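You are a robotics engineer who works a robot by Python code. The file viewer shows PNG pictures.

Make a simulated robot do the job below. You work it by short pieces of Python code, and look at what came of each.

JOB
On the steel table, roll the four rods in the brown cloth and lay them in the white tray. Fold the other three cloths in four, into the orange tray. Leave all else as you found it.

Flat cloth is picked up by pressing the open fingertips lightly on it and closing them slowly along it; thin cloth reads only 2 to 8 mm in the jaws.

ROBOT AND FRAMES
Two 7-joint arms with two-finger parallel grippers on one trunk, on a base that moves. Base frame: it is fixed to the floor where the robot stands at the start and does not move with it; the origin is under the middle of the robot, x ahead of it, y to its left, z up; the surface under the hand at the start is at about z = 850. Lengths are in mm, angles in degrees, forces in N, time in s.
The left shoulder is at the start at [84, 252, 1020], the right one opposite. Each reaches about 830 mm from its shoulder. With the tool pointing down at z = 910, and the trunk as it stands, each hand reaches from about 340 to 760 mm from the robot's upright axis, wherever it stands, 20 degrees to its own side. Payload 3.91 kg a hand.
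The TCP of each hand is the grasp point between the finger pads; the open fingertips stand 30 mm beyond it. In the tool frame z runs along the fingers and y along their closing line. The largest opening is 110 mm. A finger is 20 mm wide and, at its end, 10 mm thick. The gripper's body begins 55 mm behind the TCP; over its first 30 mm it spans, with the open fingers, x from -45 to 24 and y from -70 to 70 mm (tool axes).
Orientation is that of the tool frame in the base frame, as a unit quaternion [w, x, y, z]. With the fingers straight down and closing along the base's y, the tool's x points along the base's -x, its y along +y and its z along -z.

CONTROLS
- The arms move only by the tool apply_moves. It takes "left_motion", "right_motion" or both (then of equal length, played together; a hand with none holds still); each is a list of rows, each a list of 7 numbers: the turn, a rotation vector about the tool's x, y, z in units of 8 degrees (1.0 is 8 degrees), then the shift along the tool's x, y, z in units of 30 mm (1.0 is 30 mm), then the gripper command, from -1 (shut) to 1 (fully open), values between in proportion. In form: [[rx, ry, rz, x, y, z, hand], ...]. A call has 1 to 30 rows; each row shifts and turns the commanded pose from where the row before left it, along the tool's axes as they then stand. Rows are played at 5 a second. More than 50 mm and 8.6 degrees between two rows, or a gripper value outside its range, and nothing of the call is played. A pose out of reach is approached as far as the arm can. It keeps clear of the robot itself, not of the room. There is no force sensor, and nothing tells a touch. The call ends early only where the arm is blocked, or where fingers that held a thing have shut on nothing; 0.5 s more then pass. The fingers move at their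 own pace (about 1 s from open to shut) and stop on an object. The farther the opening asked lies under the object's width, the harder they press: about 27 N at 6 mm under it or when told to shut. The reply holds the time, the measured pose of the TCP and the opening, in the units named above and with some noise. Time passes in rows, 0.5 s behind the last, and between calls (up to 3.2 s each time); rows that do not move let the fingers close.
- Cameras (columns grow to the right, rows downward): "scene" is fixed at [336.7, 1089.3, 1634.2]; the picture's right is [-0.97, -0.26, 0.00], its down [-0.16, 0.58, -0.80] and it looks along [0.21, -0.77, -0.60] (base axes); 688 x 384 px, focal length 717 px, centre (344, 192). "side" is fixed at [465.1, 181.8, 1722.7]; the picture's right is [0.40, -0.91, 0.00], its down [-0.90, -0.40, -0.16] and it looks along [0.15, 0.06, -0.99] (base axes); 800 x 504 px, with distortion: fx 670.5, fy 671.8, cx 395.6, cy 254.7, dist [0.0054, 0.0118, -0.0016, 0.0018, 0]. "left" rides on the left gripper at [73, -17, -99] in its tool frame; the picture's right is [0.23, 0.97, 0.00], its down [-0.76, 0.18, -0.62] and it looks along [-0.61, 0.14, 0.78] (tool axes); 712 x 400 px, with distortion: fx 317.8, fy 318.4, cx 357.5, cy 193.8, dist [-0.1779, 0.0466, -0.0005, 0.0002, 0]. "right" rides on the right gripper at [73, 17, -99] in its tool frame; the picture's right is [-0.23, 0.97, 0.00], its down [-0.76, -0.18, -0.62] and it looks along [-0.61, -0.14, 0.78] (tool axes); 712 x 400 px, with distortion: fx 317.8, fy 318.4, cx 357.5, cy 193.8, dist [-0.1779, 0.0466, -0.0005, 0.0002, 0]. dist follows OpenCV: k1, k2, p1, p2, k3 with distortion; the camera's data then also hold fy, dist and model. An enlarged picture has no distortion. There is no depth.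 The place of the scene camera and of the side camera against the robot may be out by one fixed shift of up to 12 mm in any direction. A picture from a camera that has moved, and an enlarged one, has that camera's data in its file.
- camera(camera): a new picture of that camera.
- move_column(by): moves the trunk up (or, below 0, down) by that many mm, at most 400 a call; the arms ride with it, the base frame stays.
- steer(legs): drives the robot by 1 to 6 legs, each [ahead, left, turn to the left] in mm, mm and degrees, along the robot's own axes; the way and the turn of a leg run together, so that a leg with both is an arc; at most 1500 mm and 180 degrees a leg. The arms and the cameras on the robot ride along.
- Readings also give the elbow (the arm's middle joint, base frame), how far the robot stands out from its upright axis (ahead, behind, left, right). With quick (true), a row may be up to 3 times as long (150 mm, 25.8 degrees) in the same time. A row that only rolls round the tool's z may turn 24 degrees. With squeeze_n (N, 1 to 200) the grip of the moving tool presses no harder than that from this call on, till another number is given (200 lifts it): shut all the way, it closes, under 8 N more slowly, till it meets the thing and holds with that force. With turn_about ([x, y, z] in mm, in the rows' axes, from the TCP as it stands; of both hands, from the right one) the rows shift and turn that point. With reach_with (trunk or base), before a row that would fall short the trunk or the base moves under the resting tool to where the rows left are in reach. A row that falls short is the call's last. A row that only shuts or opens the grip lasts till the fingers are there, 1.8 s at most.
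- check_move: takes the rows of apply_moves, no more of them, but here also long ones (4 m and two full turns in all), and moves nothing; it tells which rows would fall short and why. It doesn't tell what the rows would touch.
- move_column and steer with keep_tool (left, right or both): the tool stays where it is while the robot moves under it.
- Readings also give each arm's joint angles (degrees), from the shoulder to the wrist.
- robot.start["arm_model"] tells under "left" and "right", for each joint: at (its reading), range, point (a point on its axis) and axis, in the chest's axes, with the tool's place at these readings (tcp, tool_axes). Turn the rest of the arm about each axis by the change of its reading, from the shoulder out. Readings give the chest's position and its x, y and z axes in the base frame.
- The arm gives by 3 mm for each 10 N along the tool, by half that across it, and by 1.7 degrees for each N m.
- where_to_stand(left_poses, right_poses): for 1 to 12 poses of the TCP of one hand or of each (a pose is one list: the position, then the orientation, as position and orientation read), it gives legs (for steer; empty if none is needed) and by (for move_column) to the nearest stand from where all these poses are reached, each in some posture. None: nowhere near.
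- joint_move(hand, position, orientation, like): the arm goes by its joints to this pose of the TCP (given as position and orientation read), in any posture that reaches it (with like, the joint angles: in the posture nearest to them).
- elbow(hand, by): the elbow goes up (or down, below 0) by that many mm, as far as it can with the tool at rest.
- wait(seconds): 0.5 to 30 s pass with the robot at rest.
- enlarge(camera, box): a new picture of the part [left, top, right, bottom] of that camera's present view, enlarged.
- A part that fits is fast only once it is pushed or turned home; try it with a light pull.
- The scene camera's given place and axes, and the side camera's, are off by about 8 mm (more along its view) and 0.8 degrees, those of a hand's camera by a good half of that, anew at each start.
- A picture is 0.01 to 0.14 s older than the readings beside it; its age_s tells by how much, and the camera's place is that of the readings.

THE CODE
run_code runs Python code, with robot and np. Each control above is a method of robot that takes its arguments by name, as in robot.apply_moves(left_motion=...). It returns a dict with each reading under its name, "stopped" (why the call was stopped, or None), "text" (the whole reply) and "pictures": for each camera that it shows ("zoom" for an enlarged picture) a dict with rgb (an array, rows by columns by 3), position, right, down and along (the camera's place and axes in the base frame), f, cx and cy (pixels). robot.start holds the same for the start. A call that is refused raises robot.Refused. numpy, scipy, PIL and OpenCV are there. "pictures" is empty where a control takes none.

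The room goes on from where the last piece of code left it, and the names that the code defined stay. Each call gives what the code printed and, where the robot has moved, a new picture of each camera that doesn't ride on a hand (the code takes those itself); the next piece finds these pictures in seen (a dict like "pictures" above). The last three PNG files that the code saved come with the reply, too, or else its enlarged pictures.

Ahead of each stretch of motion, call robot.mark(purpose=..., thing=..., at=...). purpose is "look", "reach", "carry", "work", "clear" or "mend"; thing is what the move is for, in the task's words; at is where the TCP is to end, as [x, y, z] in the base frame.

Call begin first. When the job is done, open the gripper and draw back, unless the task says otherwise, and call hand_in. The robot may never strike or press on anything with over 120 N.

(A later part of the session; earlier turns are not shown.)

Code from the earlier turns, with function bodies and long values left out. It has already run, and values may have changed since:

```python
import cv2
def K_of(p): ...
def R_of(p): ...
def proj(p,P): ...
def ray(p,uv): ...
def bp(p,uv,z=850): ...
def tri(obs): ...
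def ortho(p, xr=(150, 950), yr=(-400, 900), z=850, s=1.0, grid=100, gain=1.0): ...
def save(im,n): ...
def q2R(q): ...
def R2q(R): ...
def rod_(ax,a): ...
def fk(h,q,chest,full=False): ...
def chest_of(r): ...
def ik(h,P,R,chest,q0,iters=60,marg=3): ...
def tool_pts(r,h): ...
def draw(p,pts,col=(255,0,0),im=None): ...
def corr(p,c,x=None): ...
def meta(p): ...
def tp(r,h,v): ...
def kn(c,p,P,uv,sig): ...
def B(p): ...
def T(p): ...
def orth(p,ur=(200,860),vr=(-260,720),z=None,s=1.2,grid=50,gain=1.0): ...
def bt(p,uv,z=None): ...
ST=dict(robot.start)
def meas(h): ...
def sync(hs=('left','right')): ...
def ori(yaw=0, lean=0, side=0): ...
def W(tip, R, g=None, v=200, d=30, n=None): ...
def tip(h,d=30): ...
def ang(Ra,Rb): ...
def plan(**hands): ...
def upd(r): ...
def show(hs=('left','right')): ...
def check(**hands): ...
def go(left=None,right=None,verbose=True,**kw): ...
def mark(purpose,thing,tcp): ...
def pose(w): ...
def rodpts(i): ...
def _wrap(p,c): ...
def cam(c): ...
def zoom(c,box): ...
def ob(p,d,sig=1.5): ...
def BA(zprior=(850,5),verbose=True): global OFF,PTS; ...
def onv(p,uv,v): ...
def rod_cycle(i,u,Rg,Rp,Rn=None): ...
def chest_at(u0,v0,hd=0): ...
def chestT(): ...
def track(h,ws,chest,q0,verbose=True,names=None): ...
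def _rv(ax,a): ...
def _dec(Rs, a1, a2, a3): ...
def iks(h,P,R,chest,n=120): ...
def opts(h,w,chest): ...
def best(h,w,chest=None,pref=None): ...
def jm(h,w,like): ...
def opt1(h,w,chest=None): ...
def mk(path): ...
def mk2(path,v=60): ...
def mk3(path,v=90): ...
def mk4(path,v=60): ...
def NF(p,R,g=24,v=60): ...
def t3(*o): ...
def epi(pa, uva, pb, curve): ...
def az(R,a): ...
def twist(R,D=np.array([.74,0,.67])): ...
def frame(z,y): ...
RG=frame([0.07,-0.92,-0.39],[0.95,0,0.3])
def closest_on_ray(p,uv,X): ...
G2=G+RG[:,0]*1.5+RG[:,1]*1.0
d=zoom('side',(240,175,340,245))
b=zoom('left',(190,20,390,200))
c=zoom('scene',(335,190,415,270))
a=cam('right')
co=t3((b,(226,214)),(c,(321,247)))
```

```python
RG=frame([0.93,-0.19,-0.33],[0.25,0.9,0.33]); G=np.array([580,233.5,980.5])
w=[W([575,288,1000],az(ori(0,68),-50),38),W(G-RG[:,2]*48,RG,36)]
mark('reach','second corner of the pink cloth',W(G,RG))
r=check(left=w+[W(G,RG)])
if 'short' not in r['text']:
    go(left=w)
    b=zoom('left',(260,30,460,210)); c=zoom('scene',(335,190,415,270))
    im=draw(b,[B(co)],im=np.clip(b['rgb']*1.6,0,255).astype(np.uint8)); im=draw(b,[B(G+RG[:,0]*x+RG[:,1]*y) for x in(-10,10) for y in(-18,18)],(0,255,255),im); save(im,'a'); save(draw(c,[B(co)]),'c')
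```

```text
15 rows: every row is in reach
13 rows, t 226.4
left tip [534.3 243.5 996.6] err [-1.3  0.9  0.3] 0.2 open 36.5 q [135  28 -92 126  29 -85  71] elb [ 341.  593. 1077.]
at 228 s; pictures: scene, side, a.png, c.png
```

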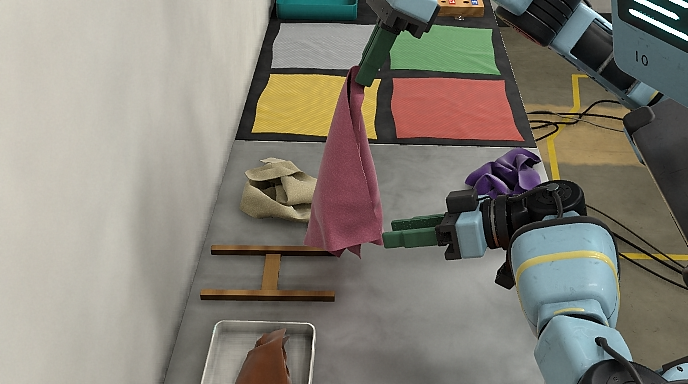

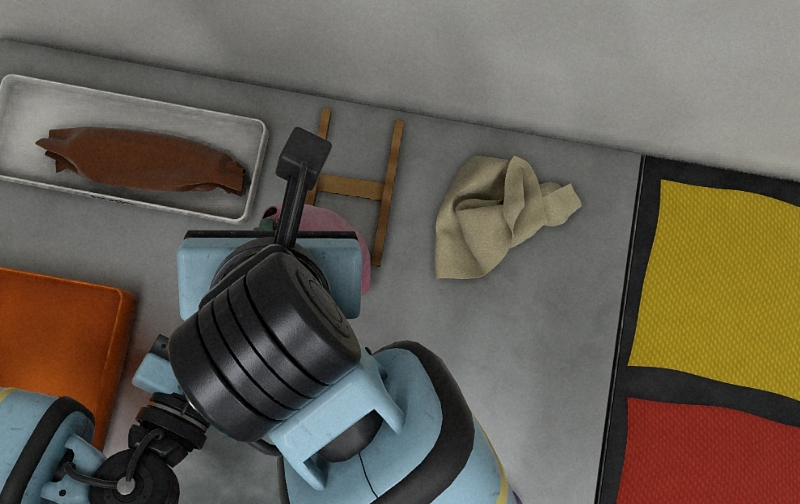

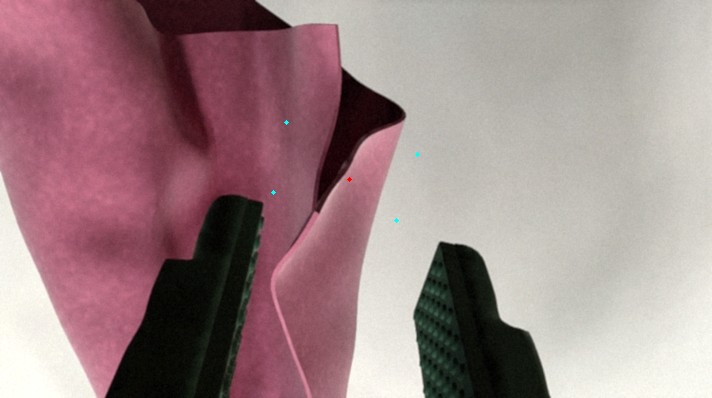

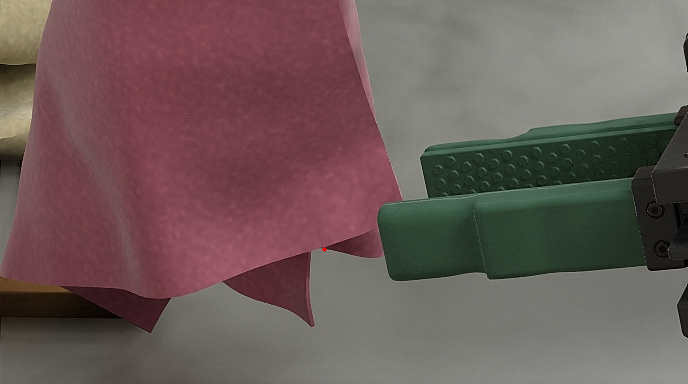

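```python
ims=[]
for i in range(4):
    upd(robot.wait(seconds=0.8)); b=zoom('left',(260,30,460,230)); ims.append(cv2.resize(np.clip(b['rgb']*1.5,0,255).astype(np.uint8),None,fx=.7,fy=.7))
c=zoom('scene',(335,190,415,270))
save(np.vstack([np.hstack(ims[:2]),np.hstack(ims[2:])]),'a'); save(np.clip(b['rgb']*1.6,0,255).astype(np.uint8),'b'); save(c['rgb'],'c'); print(ST['clock'])
```

```text
233.2
at 234 s; pictures: scene, side, a.png, b.png, c.png
```

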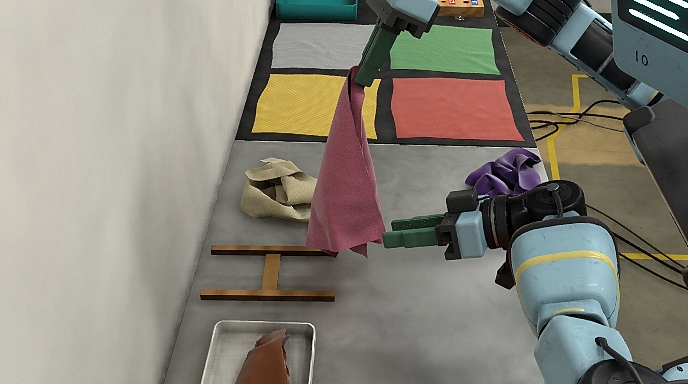

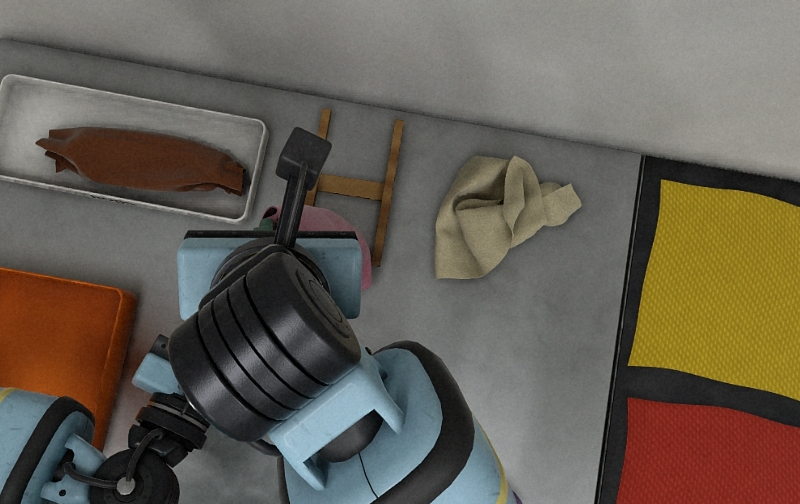

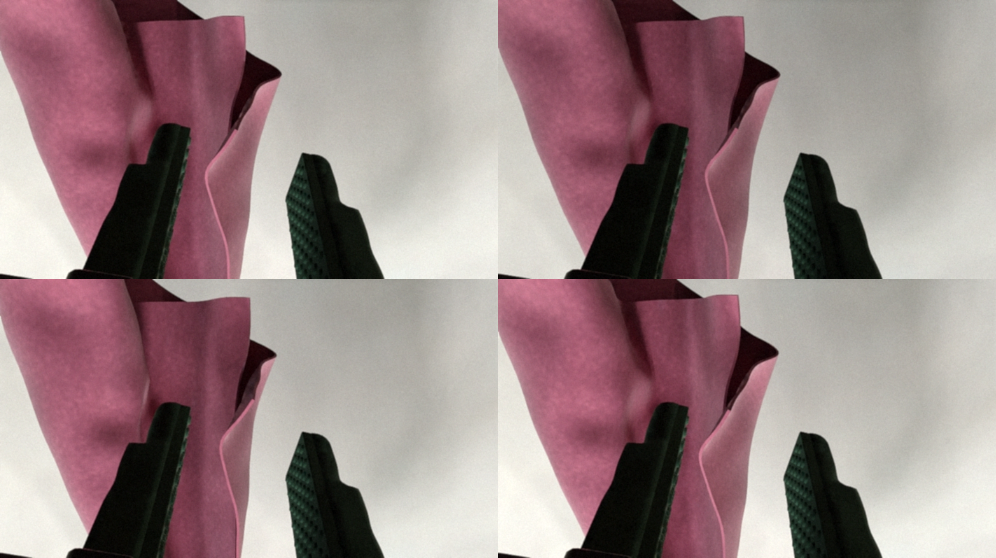

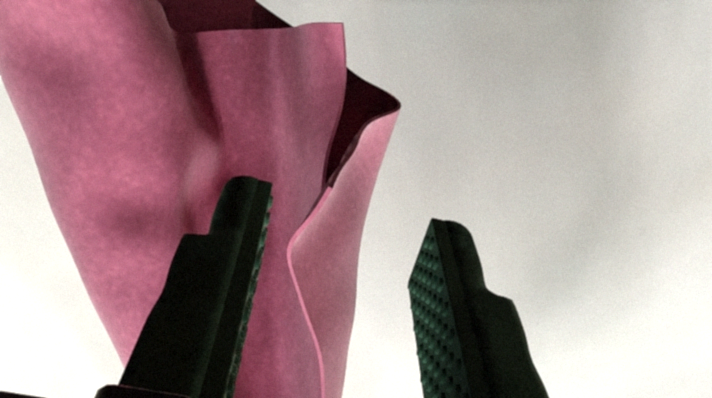

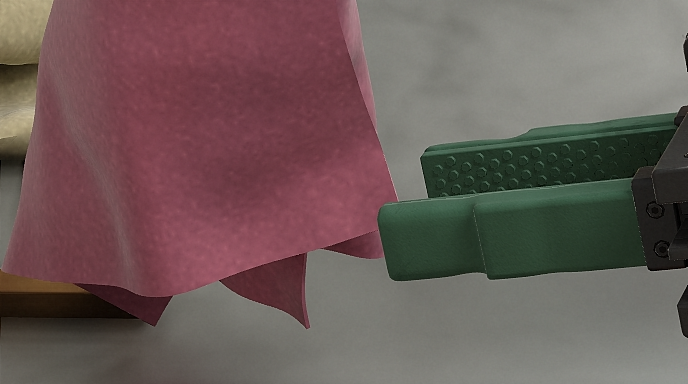

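```python
co=t3((b,(290,248)),(c,(406,222))); P_,R_=meas('left'); tl=tip('left')
print(R_.T@(co-tl))
for uv in [(305,222),(322,198),(335,170)]: X=epi(b,uv,c,[(406,222),(375,232),(320,250),(260,266),(205,288),(150,297)]); print('   lower',R_.T@(X-tl))
for uv in [(298,285),(312,325)]: X=epi(b,uv,c,[(406,222),(392,178),(375,122),(360,70),(345,20)]); print('   upper',R_.T@(X-tl))
X=t3((b,(344,23)),(c,(309,328))); print('inner',R_.T@(X-tl))
```

```text
[533.7 233.8 993.4] [6. 6.]
[-0.54 -9.42  1.57]
[535.1 235.3 990.3] 2.4
   lower [ 2.42 -8.59  3.58]
[539.5 237.2 987.3] 0.0
   lower [ 4.83 -6.52  8.25]
[552.  237.8 981.9] 0.0
   lower [ 6.93 -4.   21.45]
[ 544.2  226.3 1010.6] 0.1
   upper [-21.27  -7.64   7.08]
[ 547.4  227.8 1023.2] 0.0
   upper [-32.63  -1.41   5.57]
[562.3 240.2 947.9] [1.7 1.7]
inner [35.74 -9.57 41.75]
at 234 s; pictures: none, as the robot has not moved
```

```python
G=tl+R_@np.array([-1,-6,25.])
go(left=[W(G,RG,36,v=60)]); go(left=[W(G,RG,0,n=1)])
b=zoom('left',(260,30,460,230)); save(np.clip(b['rgb']*1.6,0,255).astype(np.uint8),'a'); c=zoom('scene',(335,190,415,270)); save(c['rgb'],'c')
```

```text
3 rows, t 235.0
left tip [556.  232.7 987.6] err [-0.6  0.4  0.3] 0.3 open 36.5 q [134  26 -92 121  27 -82  70] elb [ 345.  583. 1068.]
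1 rows, t 236.0
left tip [556.  232.6 987.6] err [-0.6  0.3  0.3] 0.3 open 0.0 q [134  26 -92 121  27 -82  70] elb [ 345.  583. 1068.]
at 236 s; pictures: scene, side, a.png, c.png
```

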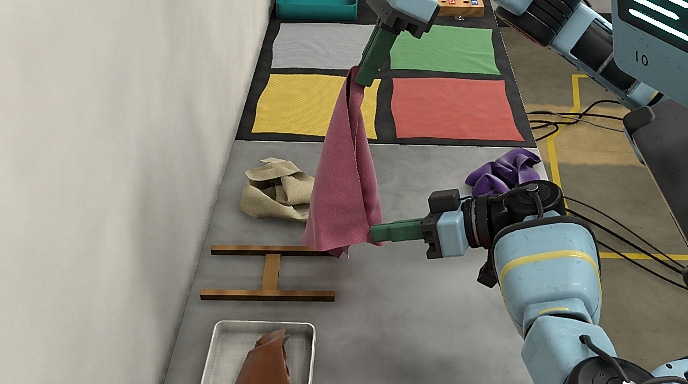

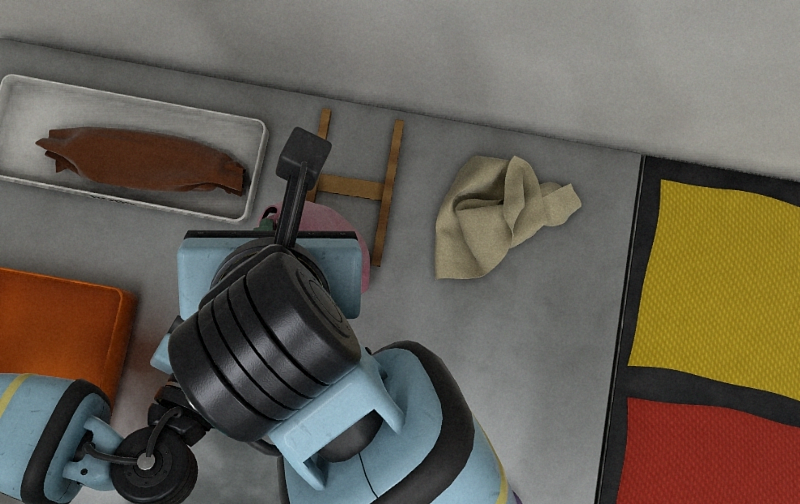

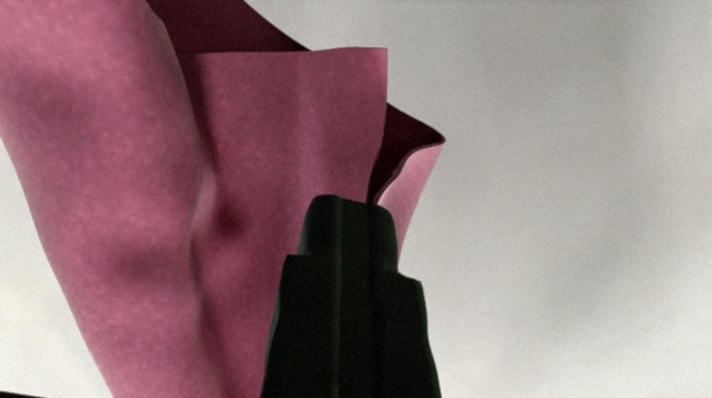

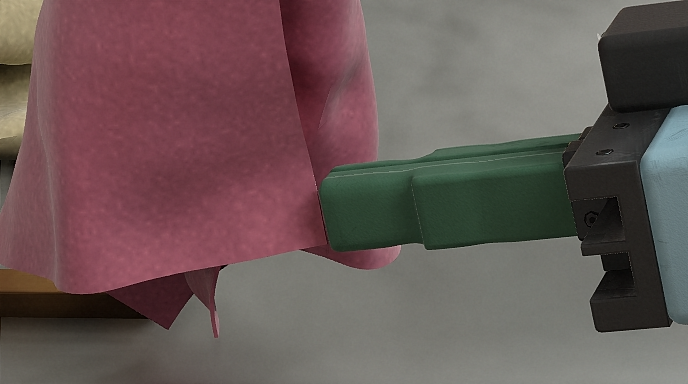

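```python
mark('mend','second corner of the pink cloth',W(G,RG))
go(left=[W(G,RG,44,n=1)])
b=zoom('left',(260,30,460,230)); c=zoom('scene',(335,190,415,270))
save(np.clip(b['rgb']*1.6,0,255).astype(np.uint8),'a'); save(c['rgb'],'c')
```

```text
1 rows, t 237.1
left tip [555.9 232.5 987.6] err [-0.7  0.3  0.3] 0.3 open 43.5 q [134  26 -92 121  27 -82  70] elb [ 345.  583. 1068.]
at 238 s; pictures: scene, side, a.png, c.png
```

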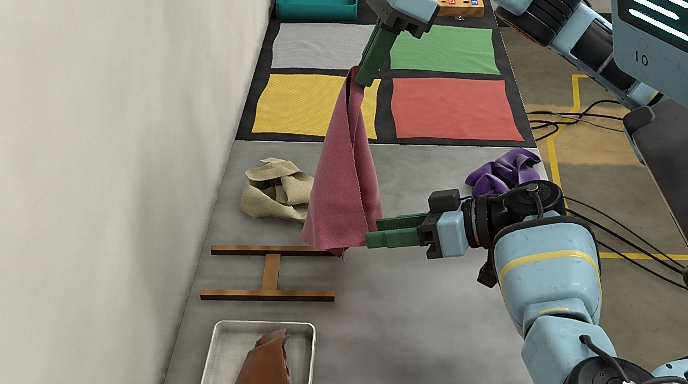

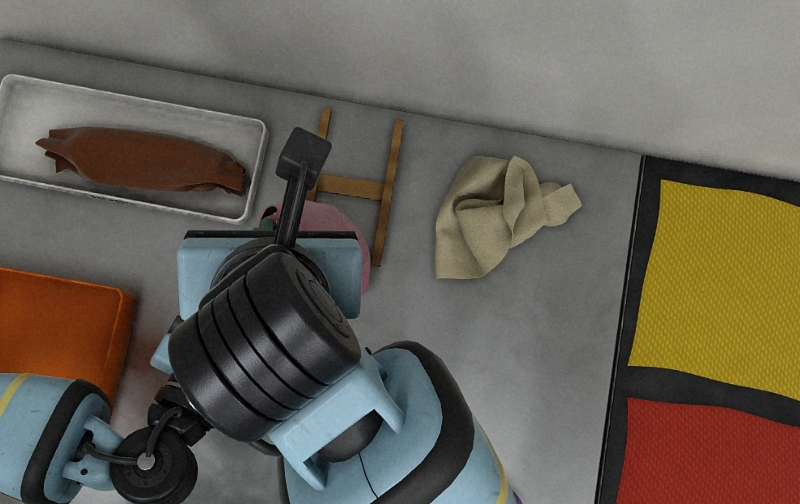

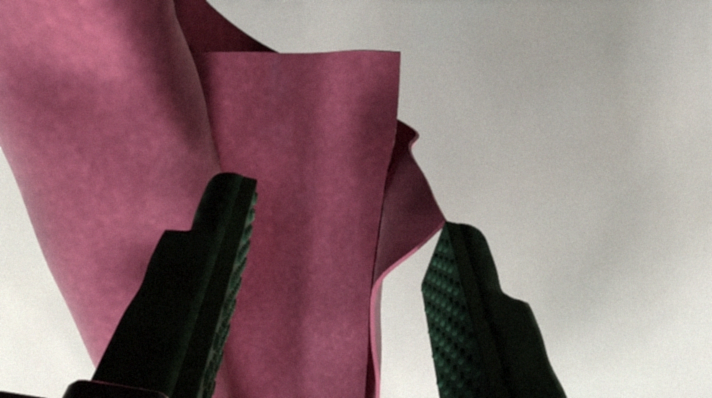

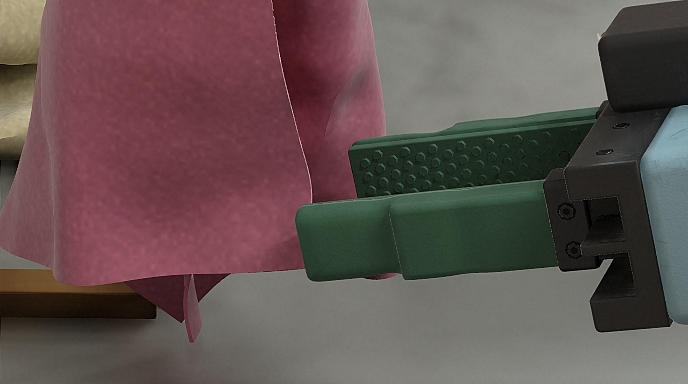

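```python
go(left=[W(G-RG[:,2]*34+RG[:,1]*3,RG,54,v=60)]); upd(robot.wait(seconds=2))
b=zoom('left',(280,40,440,220)); c=zoom('scene',(335,190,415,270))
save(np.clip(b['rgb']*1.6,0,255).astype(np.uint8),'a'); save(c['rgb'],'c')
```

```text
3 rows, t 239.2
left tip [525.8 242.5 999.6] err [-0.1  1.1  0.1] 0.3 open 53.6 q [135  28 -91 127  29 -87  72] elb [ 341.  593. 1079.]
at 243 s; pictures: scene, side, a.png, c.png
```

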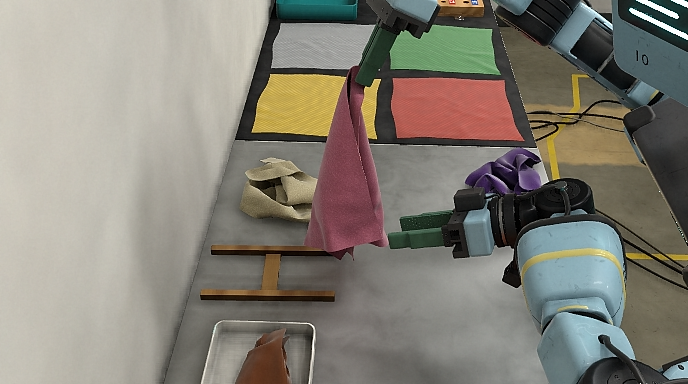

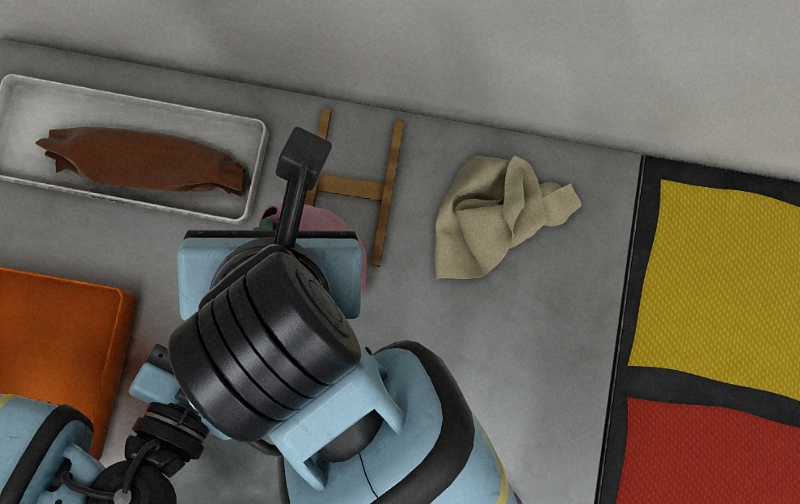

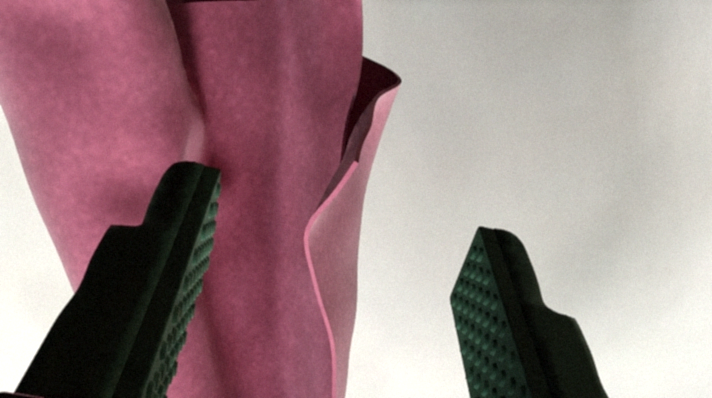

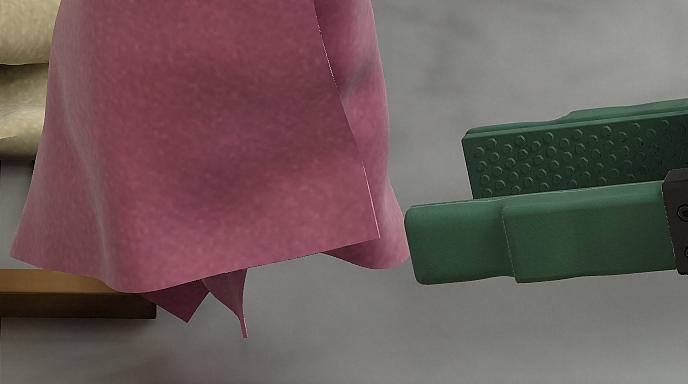

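```python
co=t3((b,(357,162)),(c,(379,238))); P_,R_=meas('left'); tl=tip('left'); lc=R_.T@(co-tl); print(lc)
for uv in [(330,198),(307,235),(315,285)]: X=epi(b,uv,c,[(379,238),(370,195),(360,160),(340,95),(320,25)]); print('   upper',R_.T@(X-tl))
G=tl+R_@np.array([lc[0]-6,lc[1]-2,lc[2]+23.])
go(left=[W(G,RG,50,v=50)])
b=zoom('left',(280,40,440,220)); c=zoom('scene',(335,190,415,270))
save(np.clip(b['rgb']*1.6,0,255).astype(np.uint8),'a'); save(c['rgb'],'c')
```

```text
[543.7 242.2 985.8] [1. 1.]
[ 8.08  0.77 21.32]
[545.6 235.  993. ] 0.1
   upper [-1.62 -2.88 22.12]
[ 549.3  226.9 1002.3] 0.1
   upper [-13.96  -6.17  24.03]
[ 553.4  226.  1016.6] 0.0
   upper [-27.99  -1.17  23.37]
5 rows, t 244.0
left tip [565.5 234.3 983.6] err [-0.3  0.7  0.4] 0.3 open 50.5 q [133  26 -93 120  26 -81  70] elb [ 346.  584. 1067.]
at 244 s; pictures: scene, side, a.png, c.png
```

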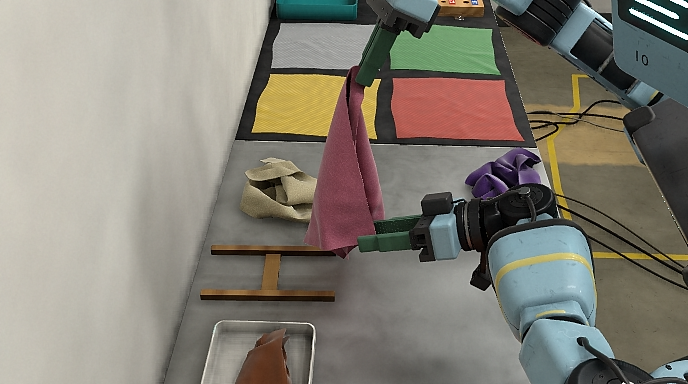

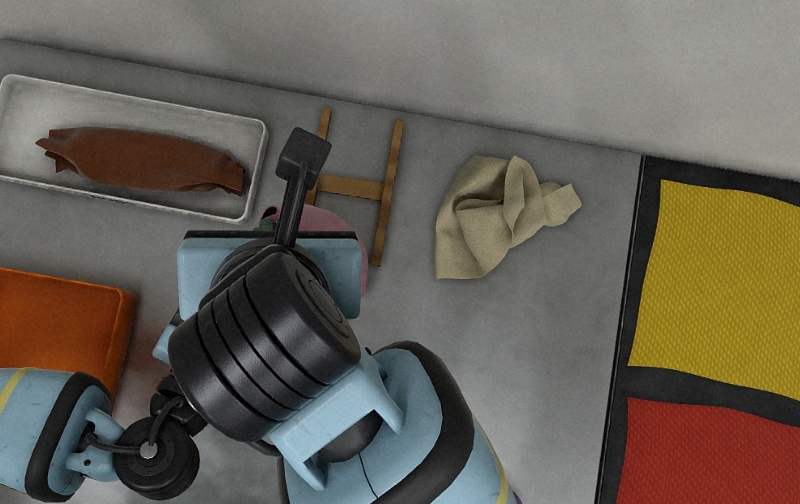

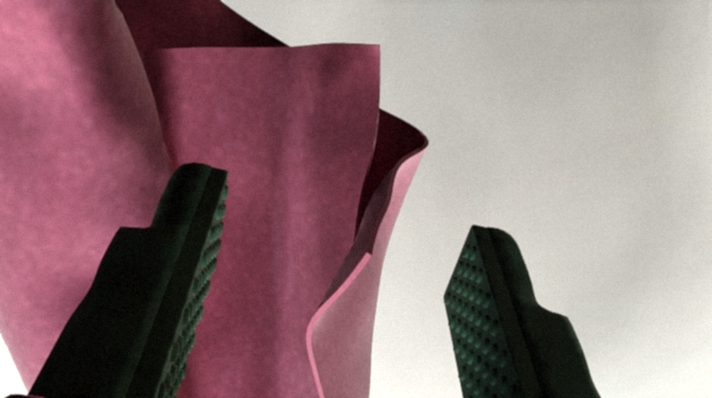

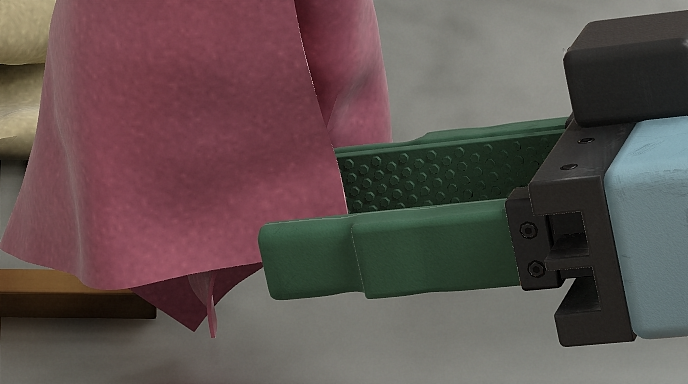

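```python
go(left=[W(G,RG,0,n=4)])
b=zoom('left',(280,40,440,220)); c=zoom('scene',(335,190,415,270))
save(np.clip(b['rgb']*1.6,0,255).astype(np.uint8),'a'); save(c['rgb'],'c')
```

```text
4 rows, t 246.1
left tip [565.2 234.2 983.7] err [-0.7  0.5  0.5] 0.3 open 2.0 q [133  26 -93 120  26 -81  70] elb [ 346.  584. 1067.]
at 247 s; pictures: scene, side, a.png, c.png
```

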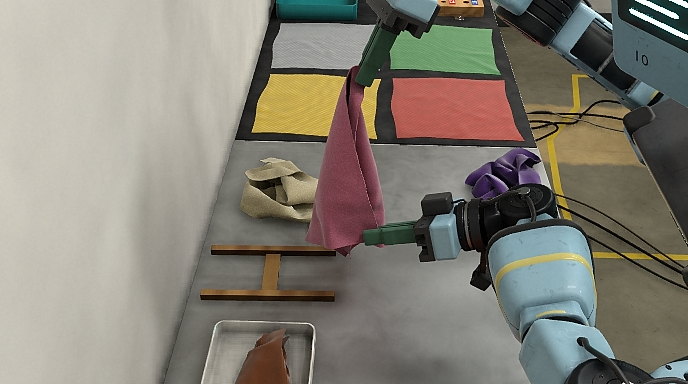

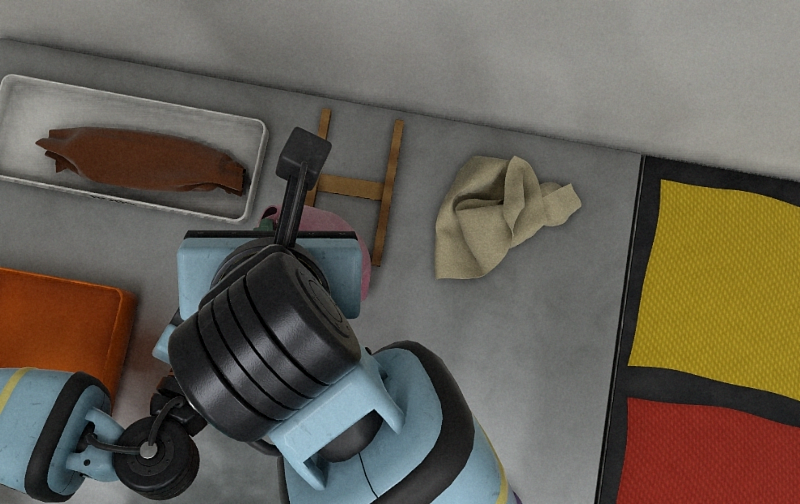

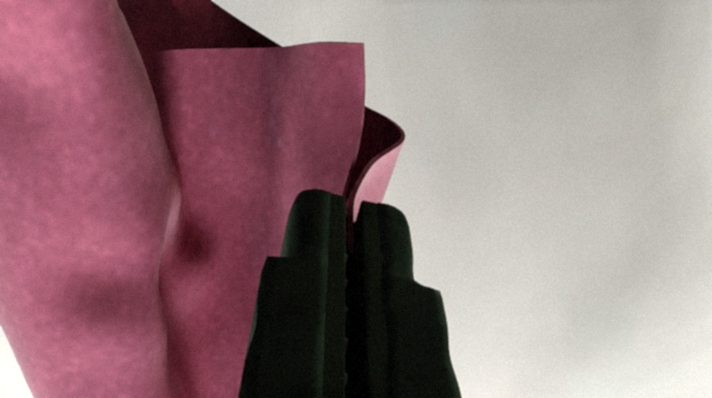

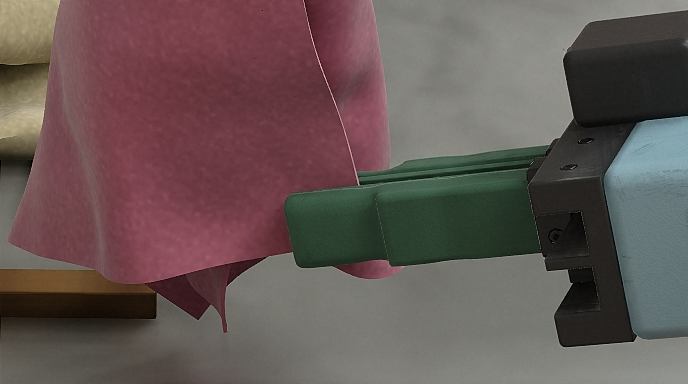

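```python
RH=ori(-90,20)
kw=dict(left=[W([548,298,1025],az(ori(-25,45),-35),v=130),W([530,337,1135],RH,v=130)],right=[W([556,152,1168],ori(-130,22,7),v=130),W([530,122,1138],RH,v=130)])
mark('work','pink cloth: spread it',kw['left'][-1])
o=plan(**kw); print([round(np.linalg.norm(a+30*Ra[:,2]-b_-30*Rb[:,2])) for a,Ra,b_,Rb in zip(o['left']['p'],o['left']['R'],o['right']['p'],o['right']['R'])])
r=check(**kw)
if 'short' not in r['text']:
    go(**kw)
    save(np.vstack([cam('left')['rgb'],cam('right')['rgb']]),'a'); save(zoom('scene',(270,60,520,384))['rgb'],'c')
```

```text
[217, 213, 209, 207, 206, 205, 201, 198, 197, 199, 205, 211, 215]
13 rows: every row is in reach
13 rows, t 250.0
left tip [ 529.1  337.9 1135.1] err [-0.9  0.8  0.1] 0.2 open 2.0 q [ 159   23  -85   76  100 -104  -35] elb [ 298.  565. 1203.]
right tip [ 528.9  120.7 1137.5] err [-1.2 -1.4 -0.5] 0.3 open 2.0 q [154  17 -75  73 -87 109 -32] elb [ 320. -110. 1186.]
at 252 s; pictures: scene, side, a.png, c.png
```

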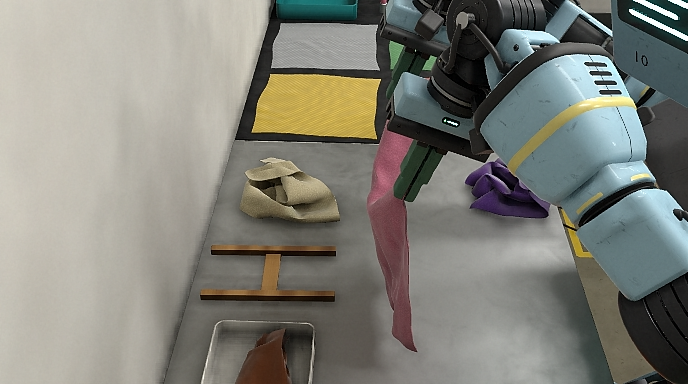

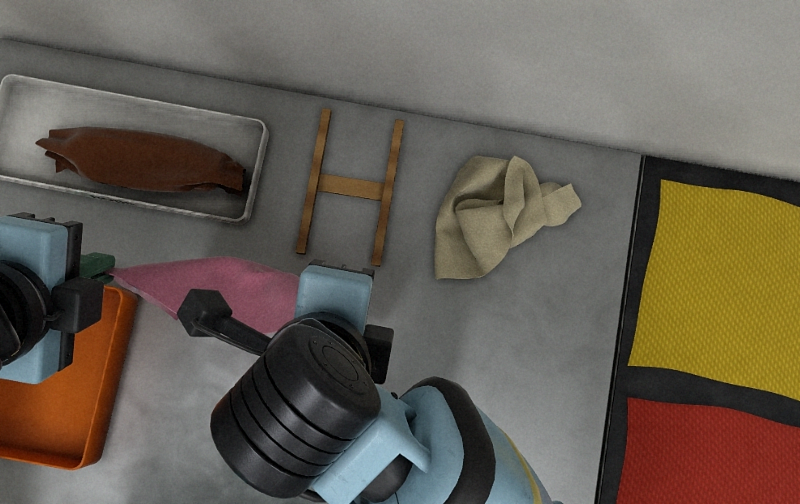

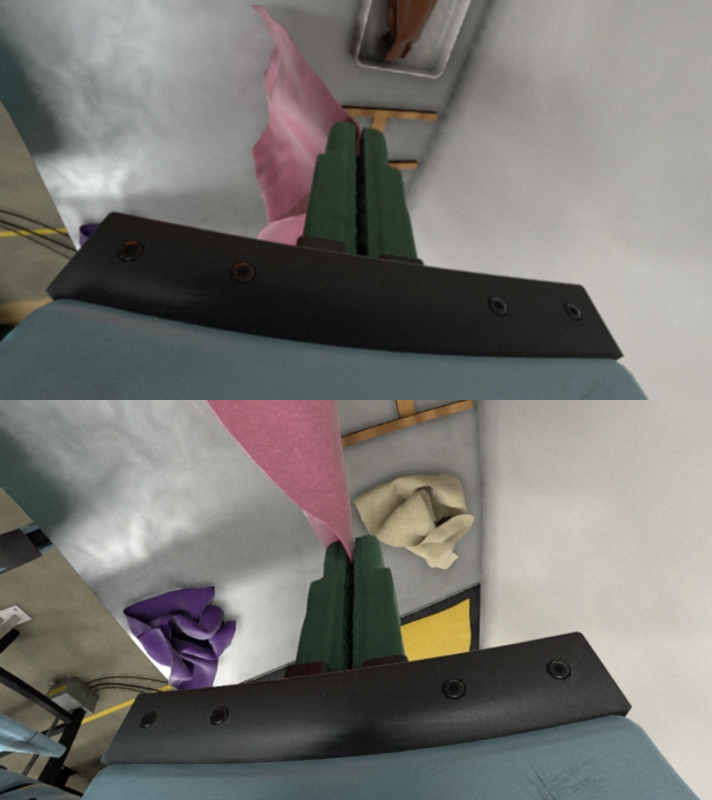

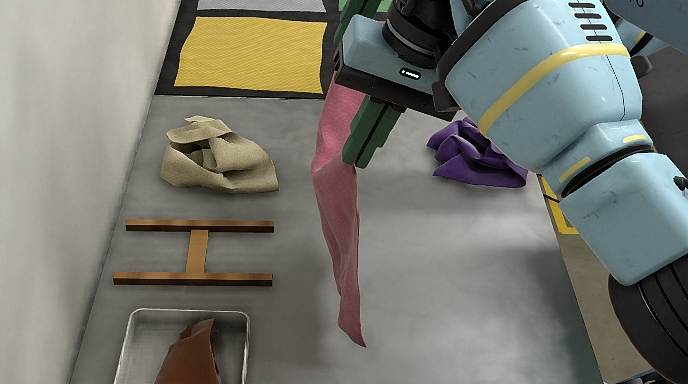

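```python
b=zoom('left',(220,0,420,260)); c=zoom('scene',(350,190,450,365)); d=zoom('side',(80,230,320,360))
save(np.clip(b['rgb']*1.3,0,255).astype(np.uint8),'a'); save(c['rgb'],'c'); save(np.clip(d['rgb']*1.3,0,255).astype(np.uint8),'b')
pl=cam('left'); ps=cam('scene')
t3((pl,(253,5)),(ps,(417,351)))
```

```text
[499.1 351.  891.6] [4.3 4.3]
at 253 s; pictures: a.png, c.png, b.png
```

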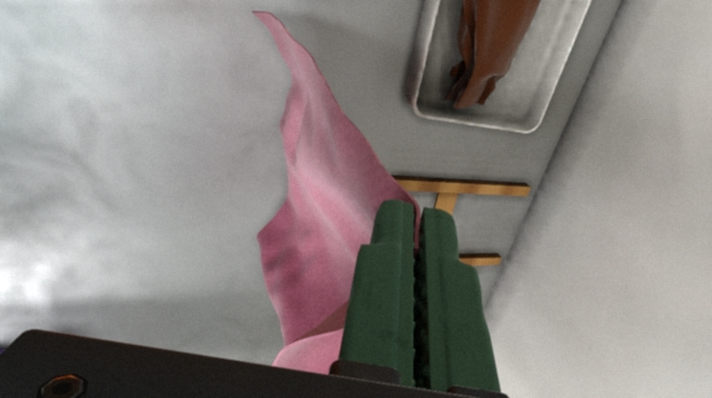

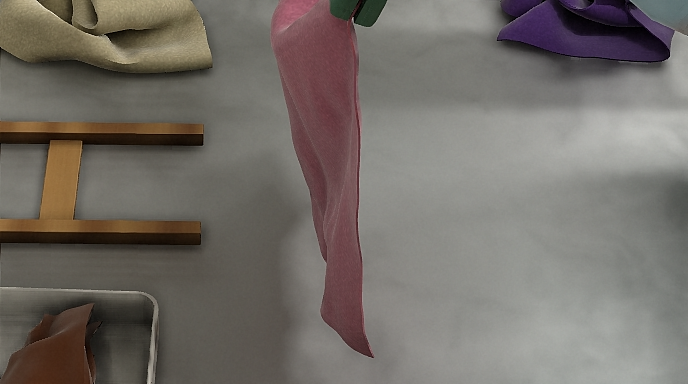

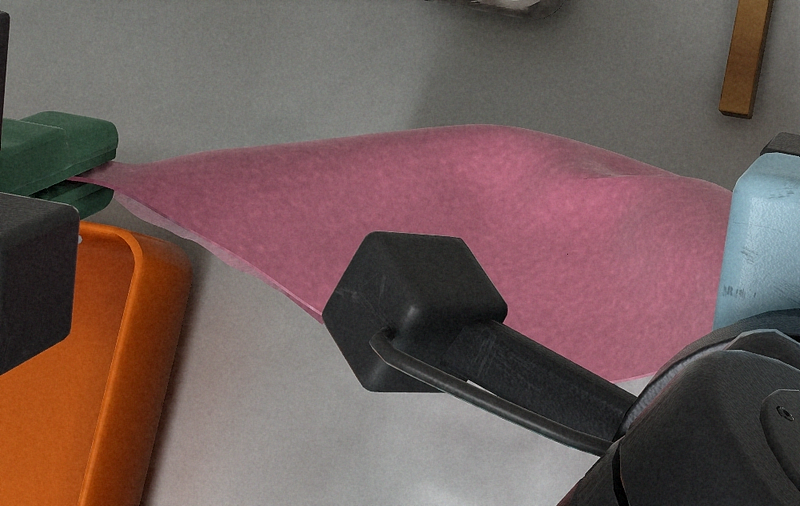

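```python
RH=ori(-90,15)
kw=dict(left=[W([470,349,1120],RH,v=90)],right=[W([470,110,1123],RH,v=90)])
mark('work','pink cloth: lay it flat',W([640,349,950],RH))
go(**kw)
b=zoom('left',(200,0,440,260)); c=zoom('scene',(360,190,500,384)); d=zoom('side',(60,270,380,440))
save(np.vstack([np.clip(b['rgb']*1.3,0,255).astype(np.uint8),cam('right')['rgb']]),'a'); save(c['rgb'],'c'); save(np.clip(d['rgb']*1.3,0,255).astype(np.uint8),'b')
```

```text
4 rows, t 254.4
left tip [ 468.7  349.6 1120.7] err [-1.4  0.6  0.7] 0.1 open 2.0 q [ 160   29  -83   89  108 -106  -27] elb [ 285.  597. 1200.]
right tip [ 469.2  108.7 1122.2] err [-1.  -1.3 -0.9] 0.4 open 2.0 q [156  23 -77  86 -76 110 -23] elb [ 307. -144. 1191.]
at 256 s; pictures: scene, side, a.png, c.png, b.png
```

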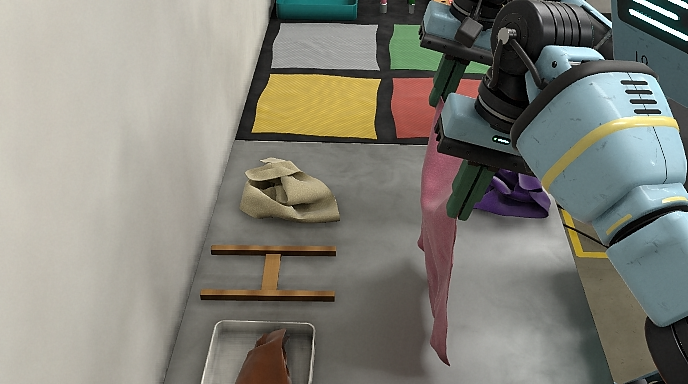

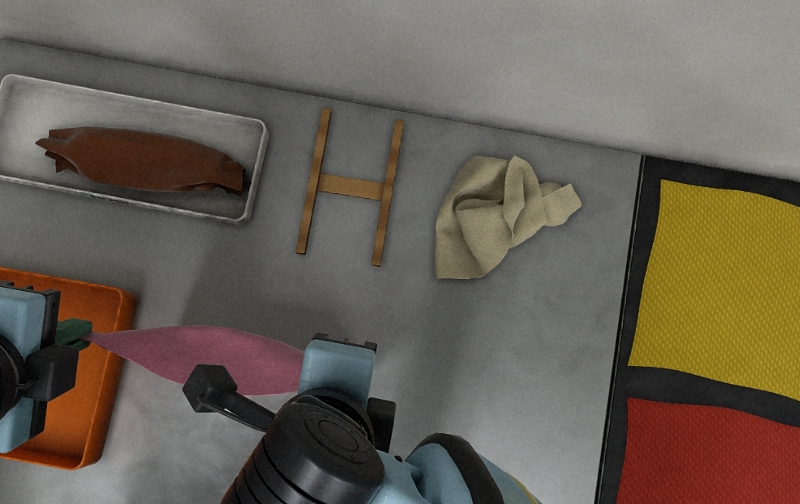

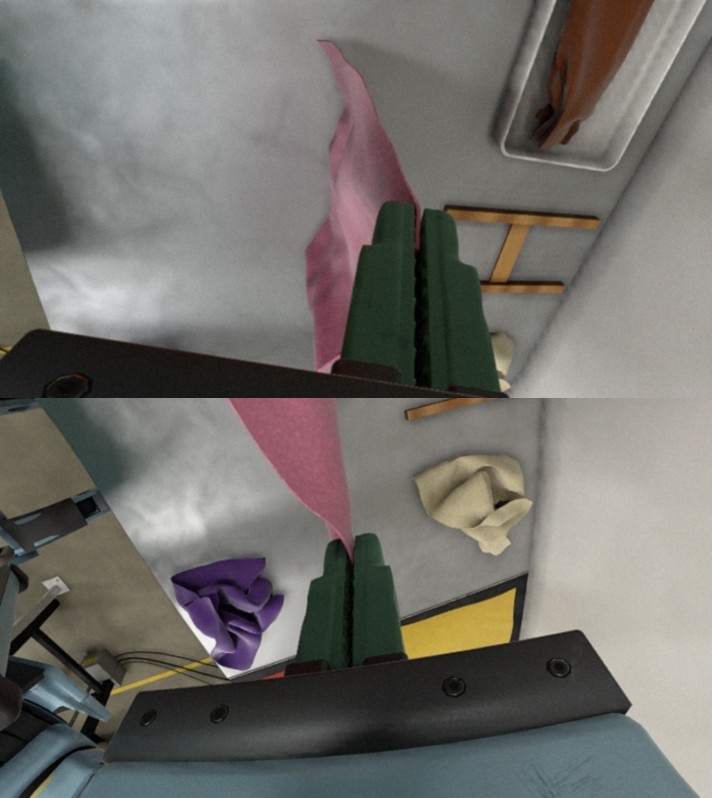

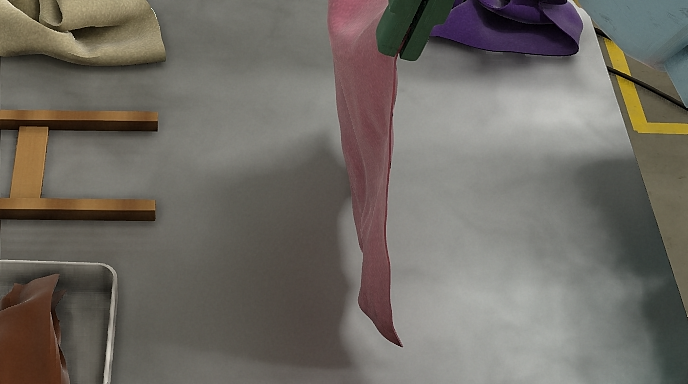

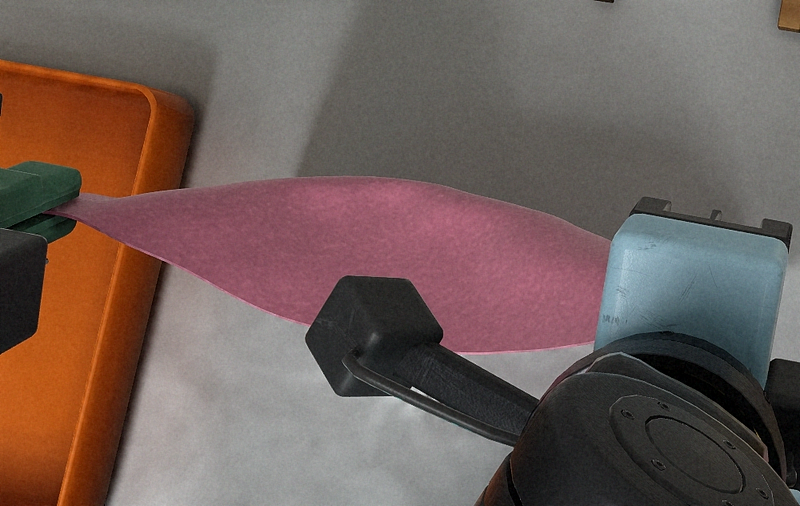

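```python
lay=[(478,1100,15),(520,1050,14),(575,1000,13),(632,955,12)]
kw=dict(left=[W([u,355,z],ori(-90,l),v=130) for u,z,l in lay],right=[W([u,104,z+3],ori(-90,l),v=130) for u,z,l in lay])
r=check(**kw)
if 'short' not in r['text']:
    go(**kw)
    d=zoom('side',(100,200,420,470)); save(orth(d,(400,660),(60,400),848,2.5,20,1.3),'b')
    save(np.vstack([cam('left')['rgb'],cam('right')['rgb']]),'a')
```

```text
10 rows: every row is in reach
10 rows, t 260.4
left tip [631.6 355.6 954.3] err [-0.6  0.7 -0.7] 0.4 open 2.0 q [141  20 -93  63  94 -90 -46] elb [ 348.  547. 1112.]
right tip [631.7 103.9 957.2] err [-0.4 -0.1 -0.8] 0.3 open 2.0 q [138  14 -86  59 -91  94 -45] elb [ 358.  -93. 1100.]
at 261 s; pictures: scene, side, b.png, a.png
```

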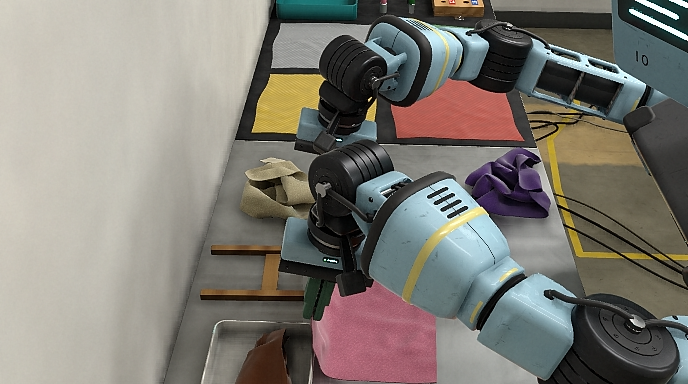

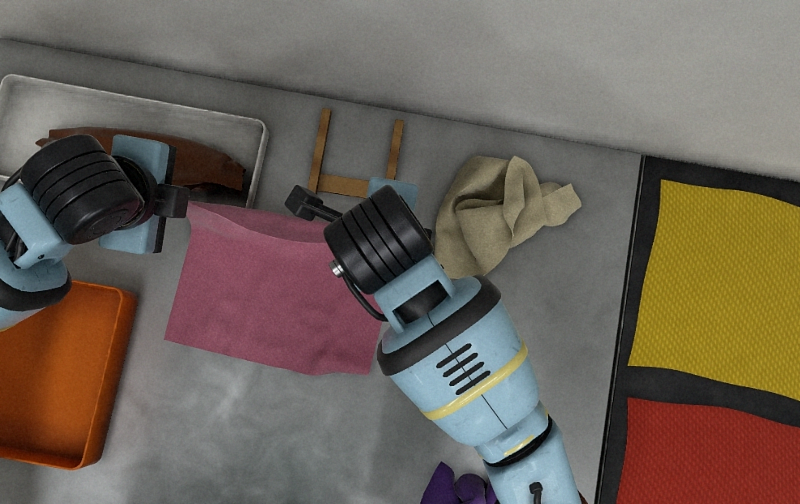

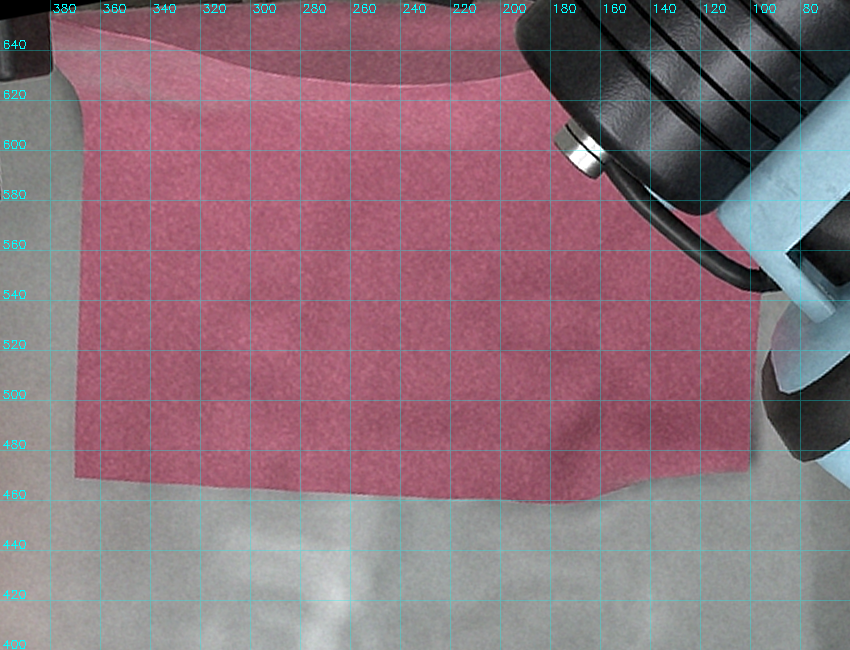

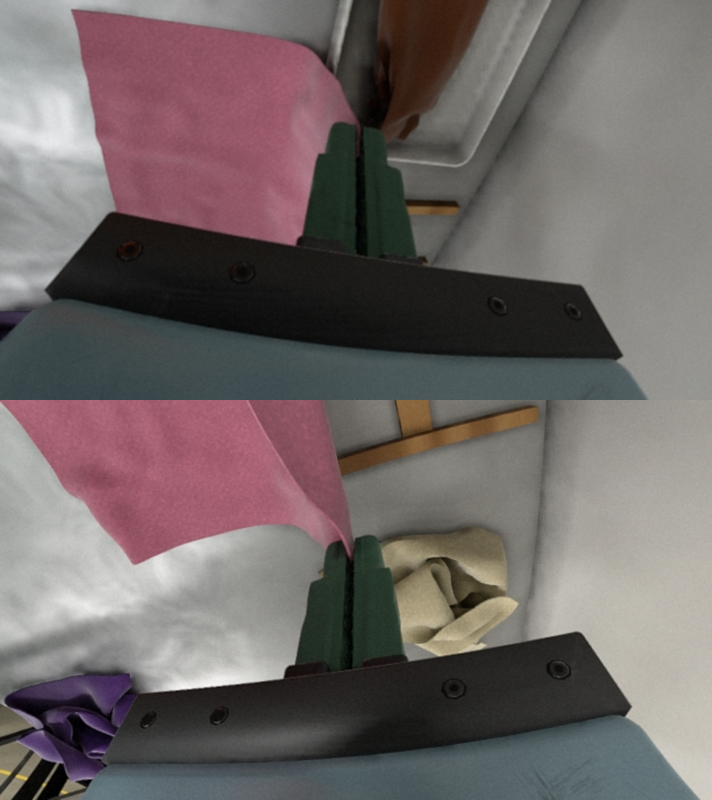

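```python
a=zoom('right',(20,40,240,180)); d=zoom('side',(290,320,390,390)); b=zoom('left',(40,0,200,110))
save(np.clip(a['rgb']*1.3,0,255).astype(np.uint8),'a'); save(np.clip(d['rgb']*1.4,0,255).astype(np.uint8),'b')
pl=cam('left'); pr=cam('right')
save(np.hstack([orth(pl,(440,620),(250,400),846,3,10,1.2),orth(pr,(440,620),(70,220),850,3,10,1.2)]),'c')
```

```text
at 261 s; pictures: a.png, b.png, c.png
```

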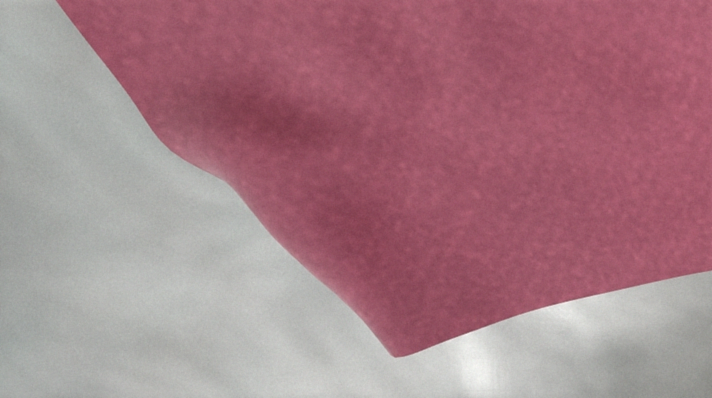

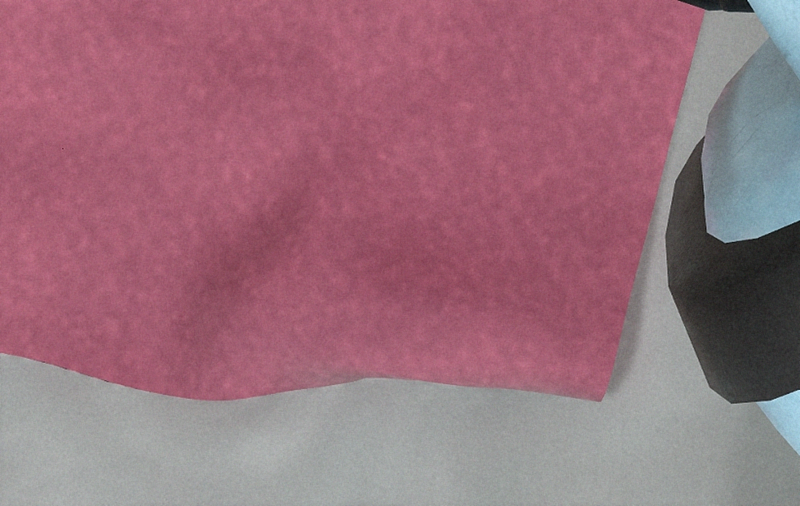

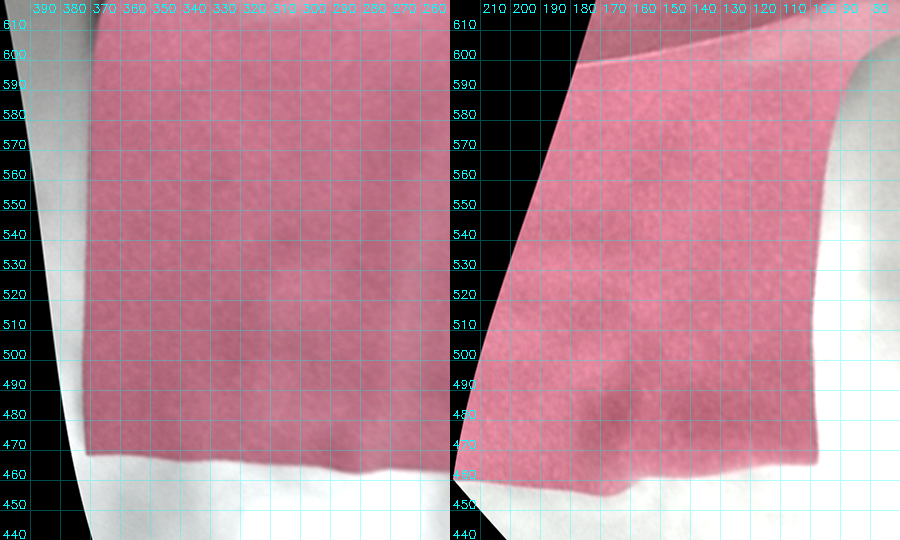

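```python
up=[(590,1000,12),(500,1085,13),(405,1135,10)]
kw=dict(left=[W([u,355,z],ori(-90,l),v=160) for u,z,l in up],right=[W([u,104,z+3],ori(-90,l),v=160) for u,z,l in up])
mark('mend','pink cloth: curled edge',kw['left'][-1])
r=check(**kw)
if 'short' not in r['text']:
    go(**kw)
    b=zoom('left',(200,0,440,260)); c=zoom('scene',(400,170,560,384))
    save(np.vstack([np.clip(b['rgb']*1.3,0,255).astype(np.uint8),cam('right')['rgb']]),'a'); save(c['rgb'],'c')
```

```text
10 rows: every row is in reach
10 rows, t 263.0
left tip [ 404.2  356.6 1135.3] err [-1.   1.6  0.3] 0.5 open 2.0 q [ 162   32  -80   95  117 -111  -19] elb [ 270.  613. 1208.]
right tip [ 404.3  102.4 1137.5] err [-0.8 -1.6 -0.5] 0.2 open 2.0 q [158  25 -73  92 -66 115 -14] elb [ 296. -156. 1200.]
at 265 s; pictures: scene, side, a.png, c.png
```

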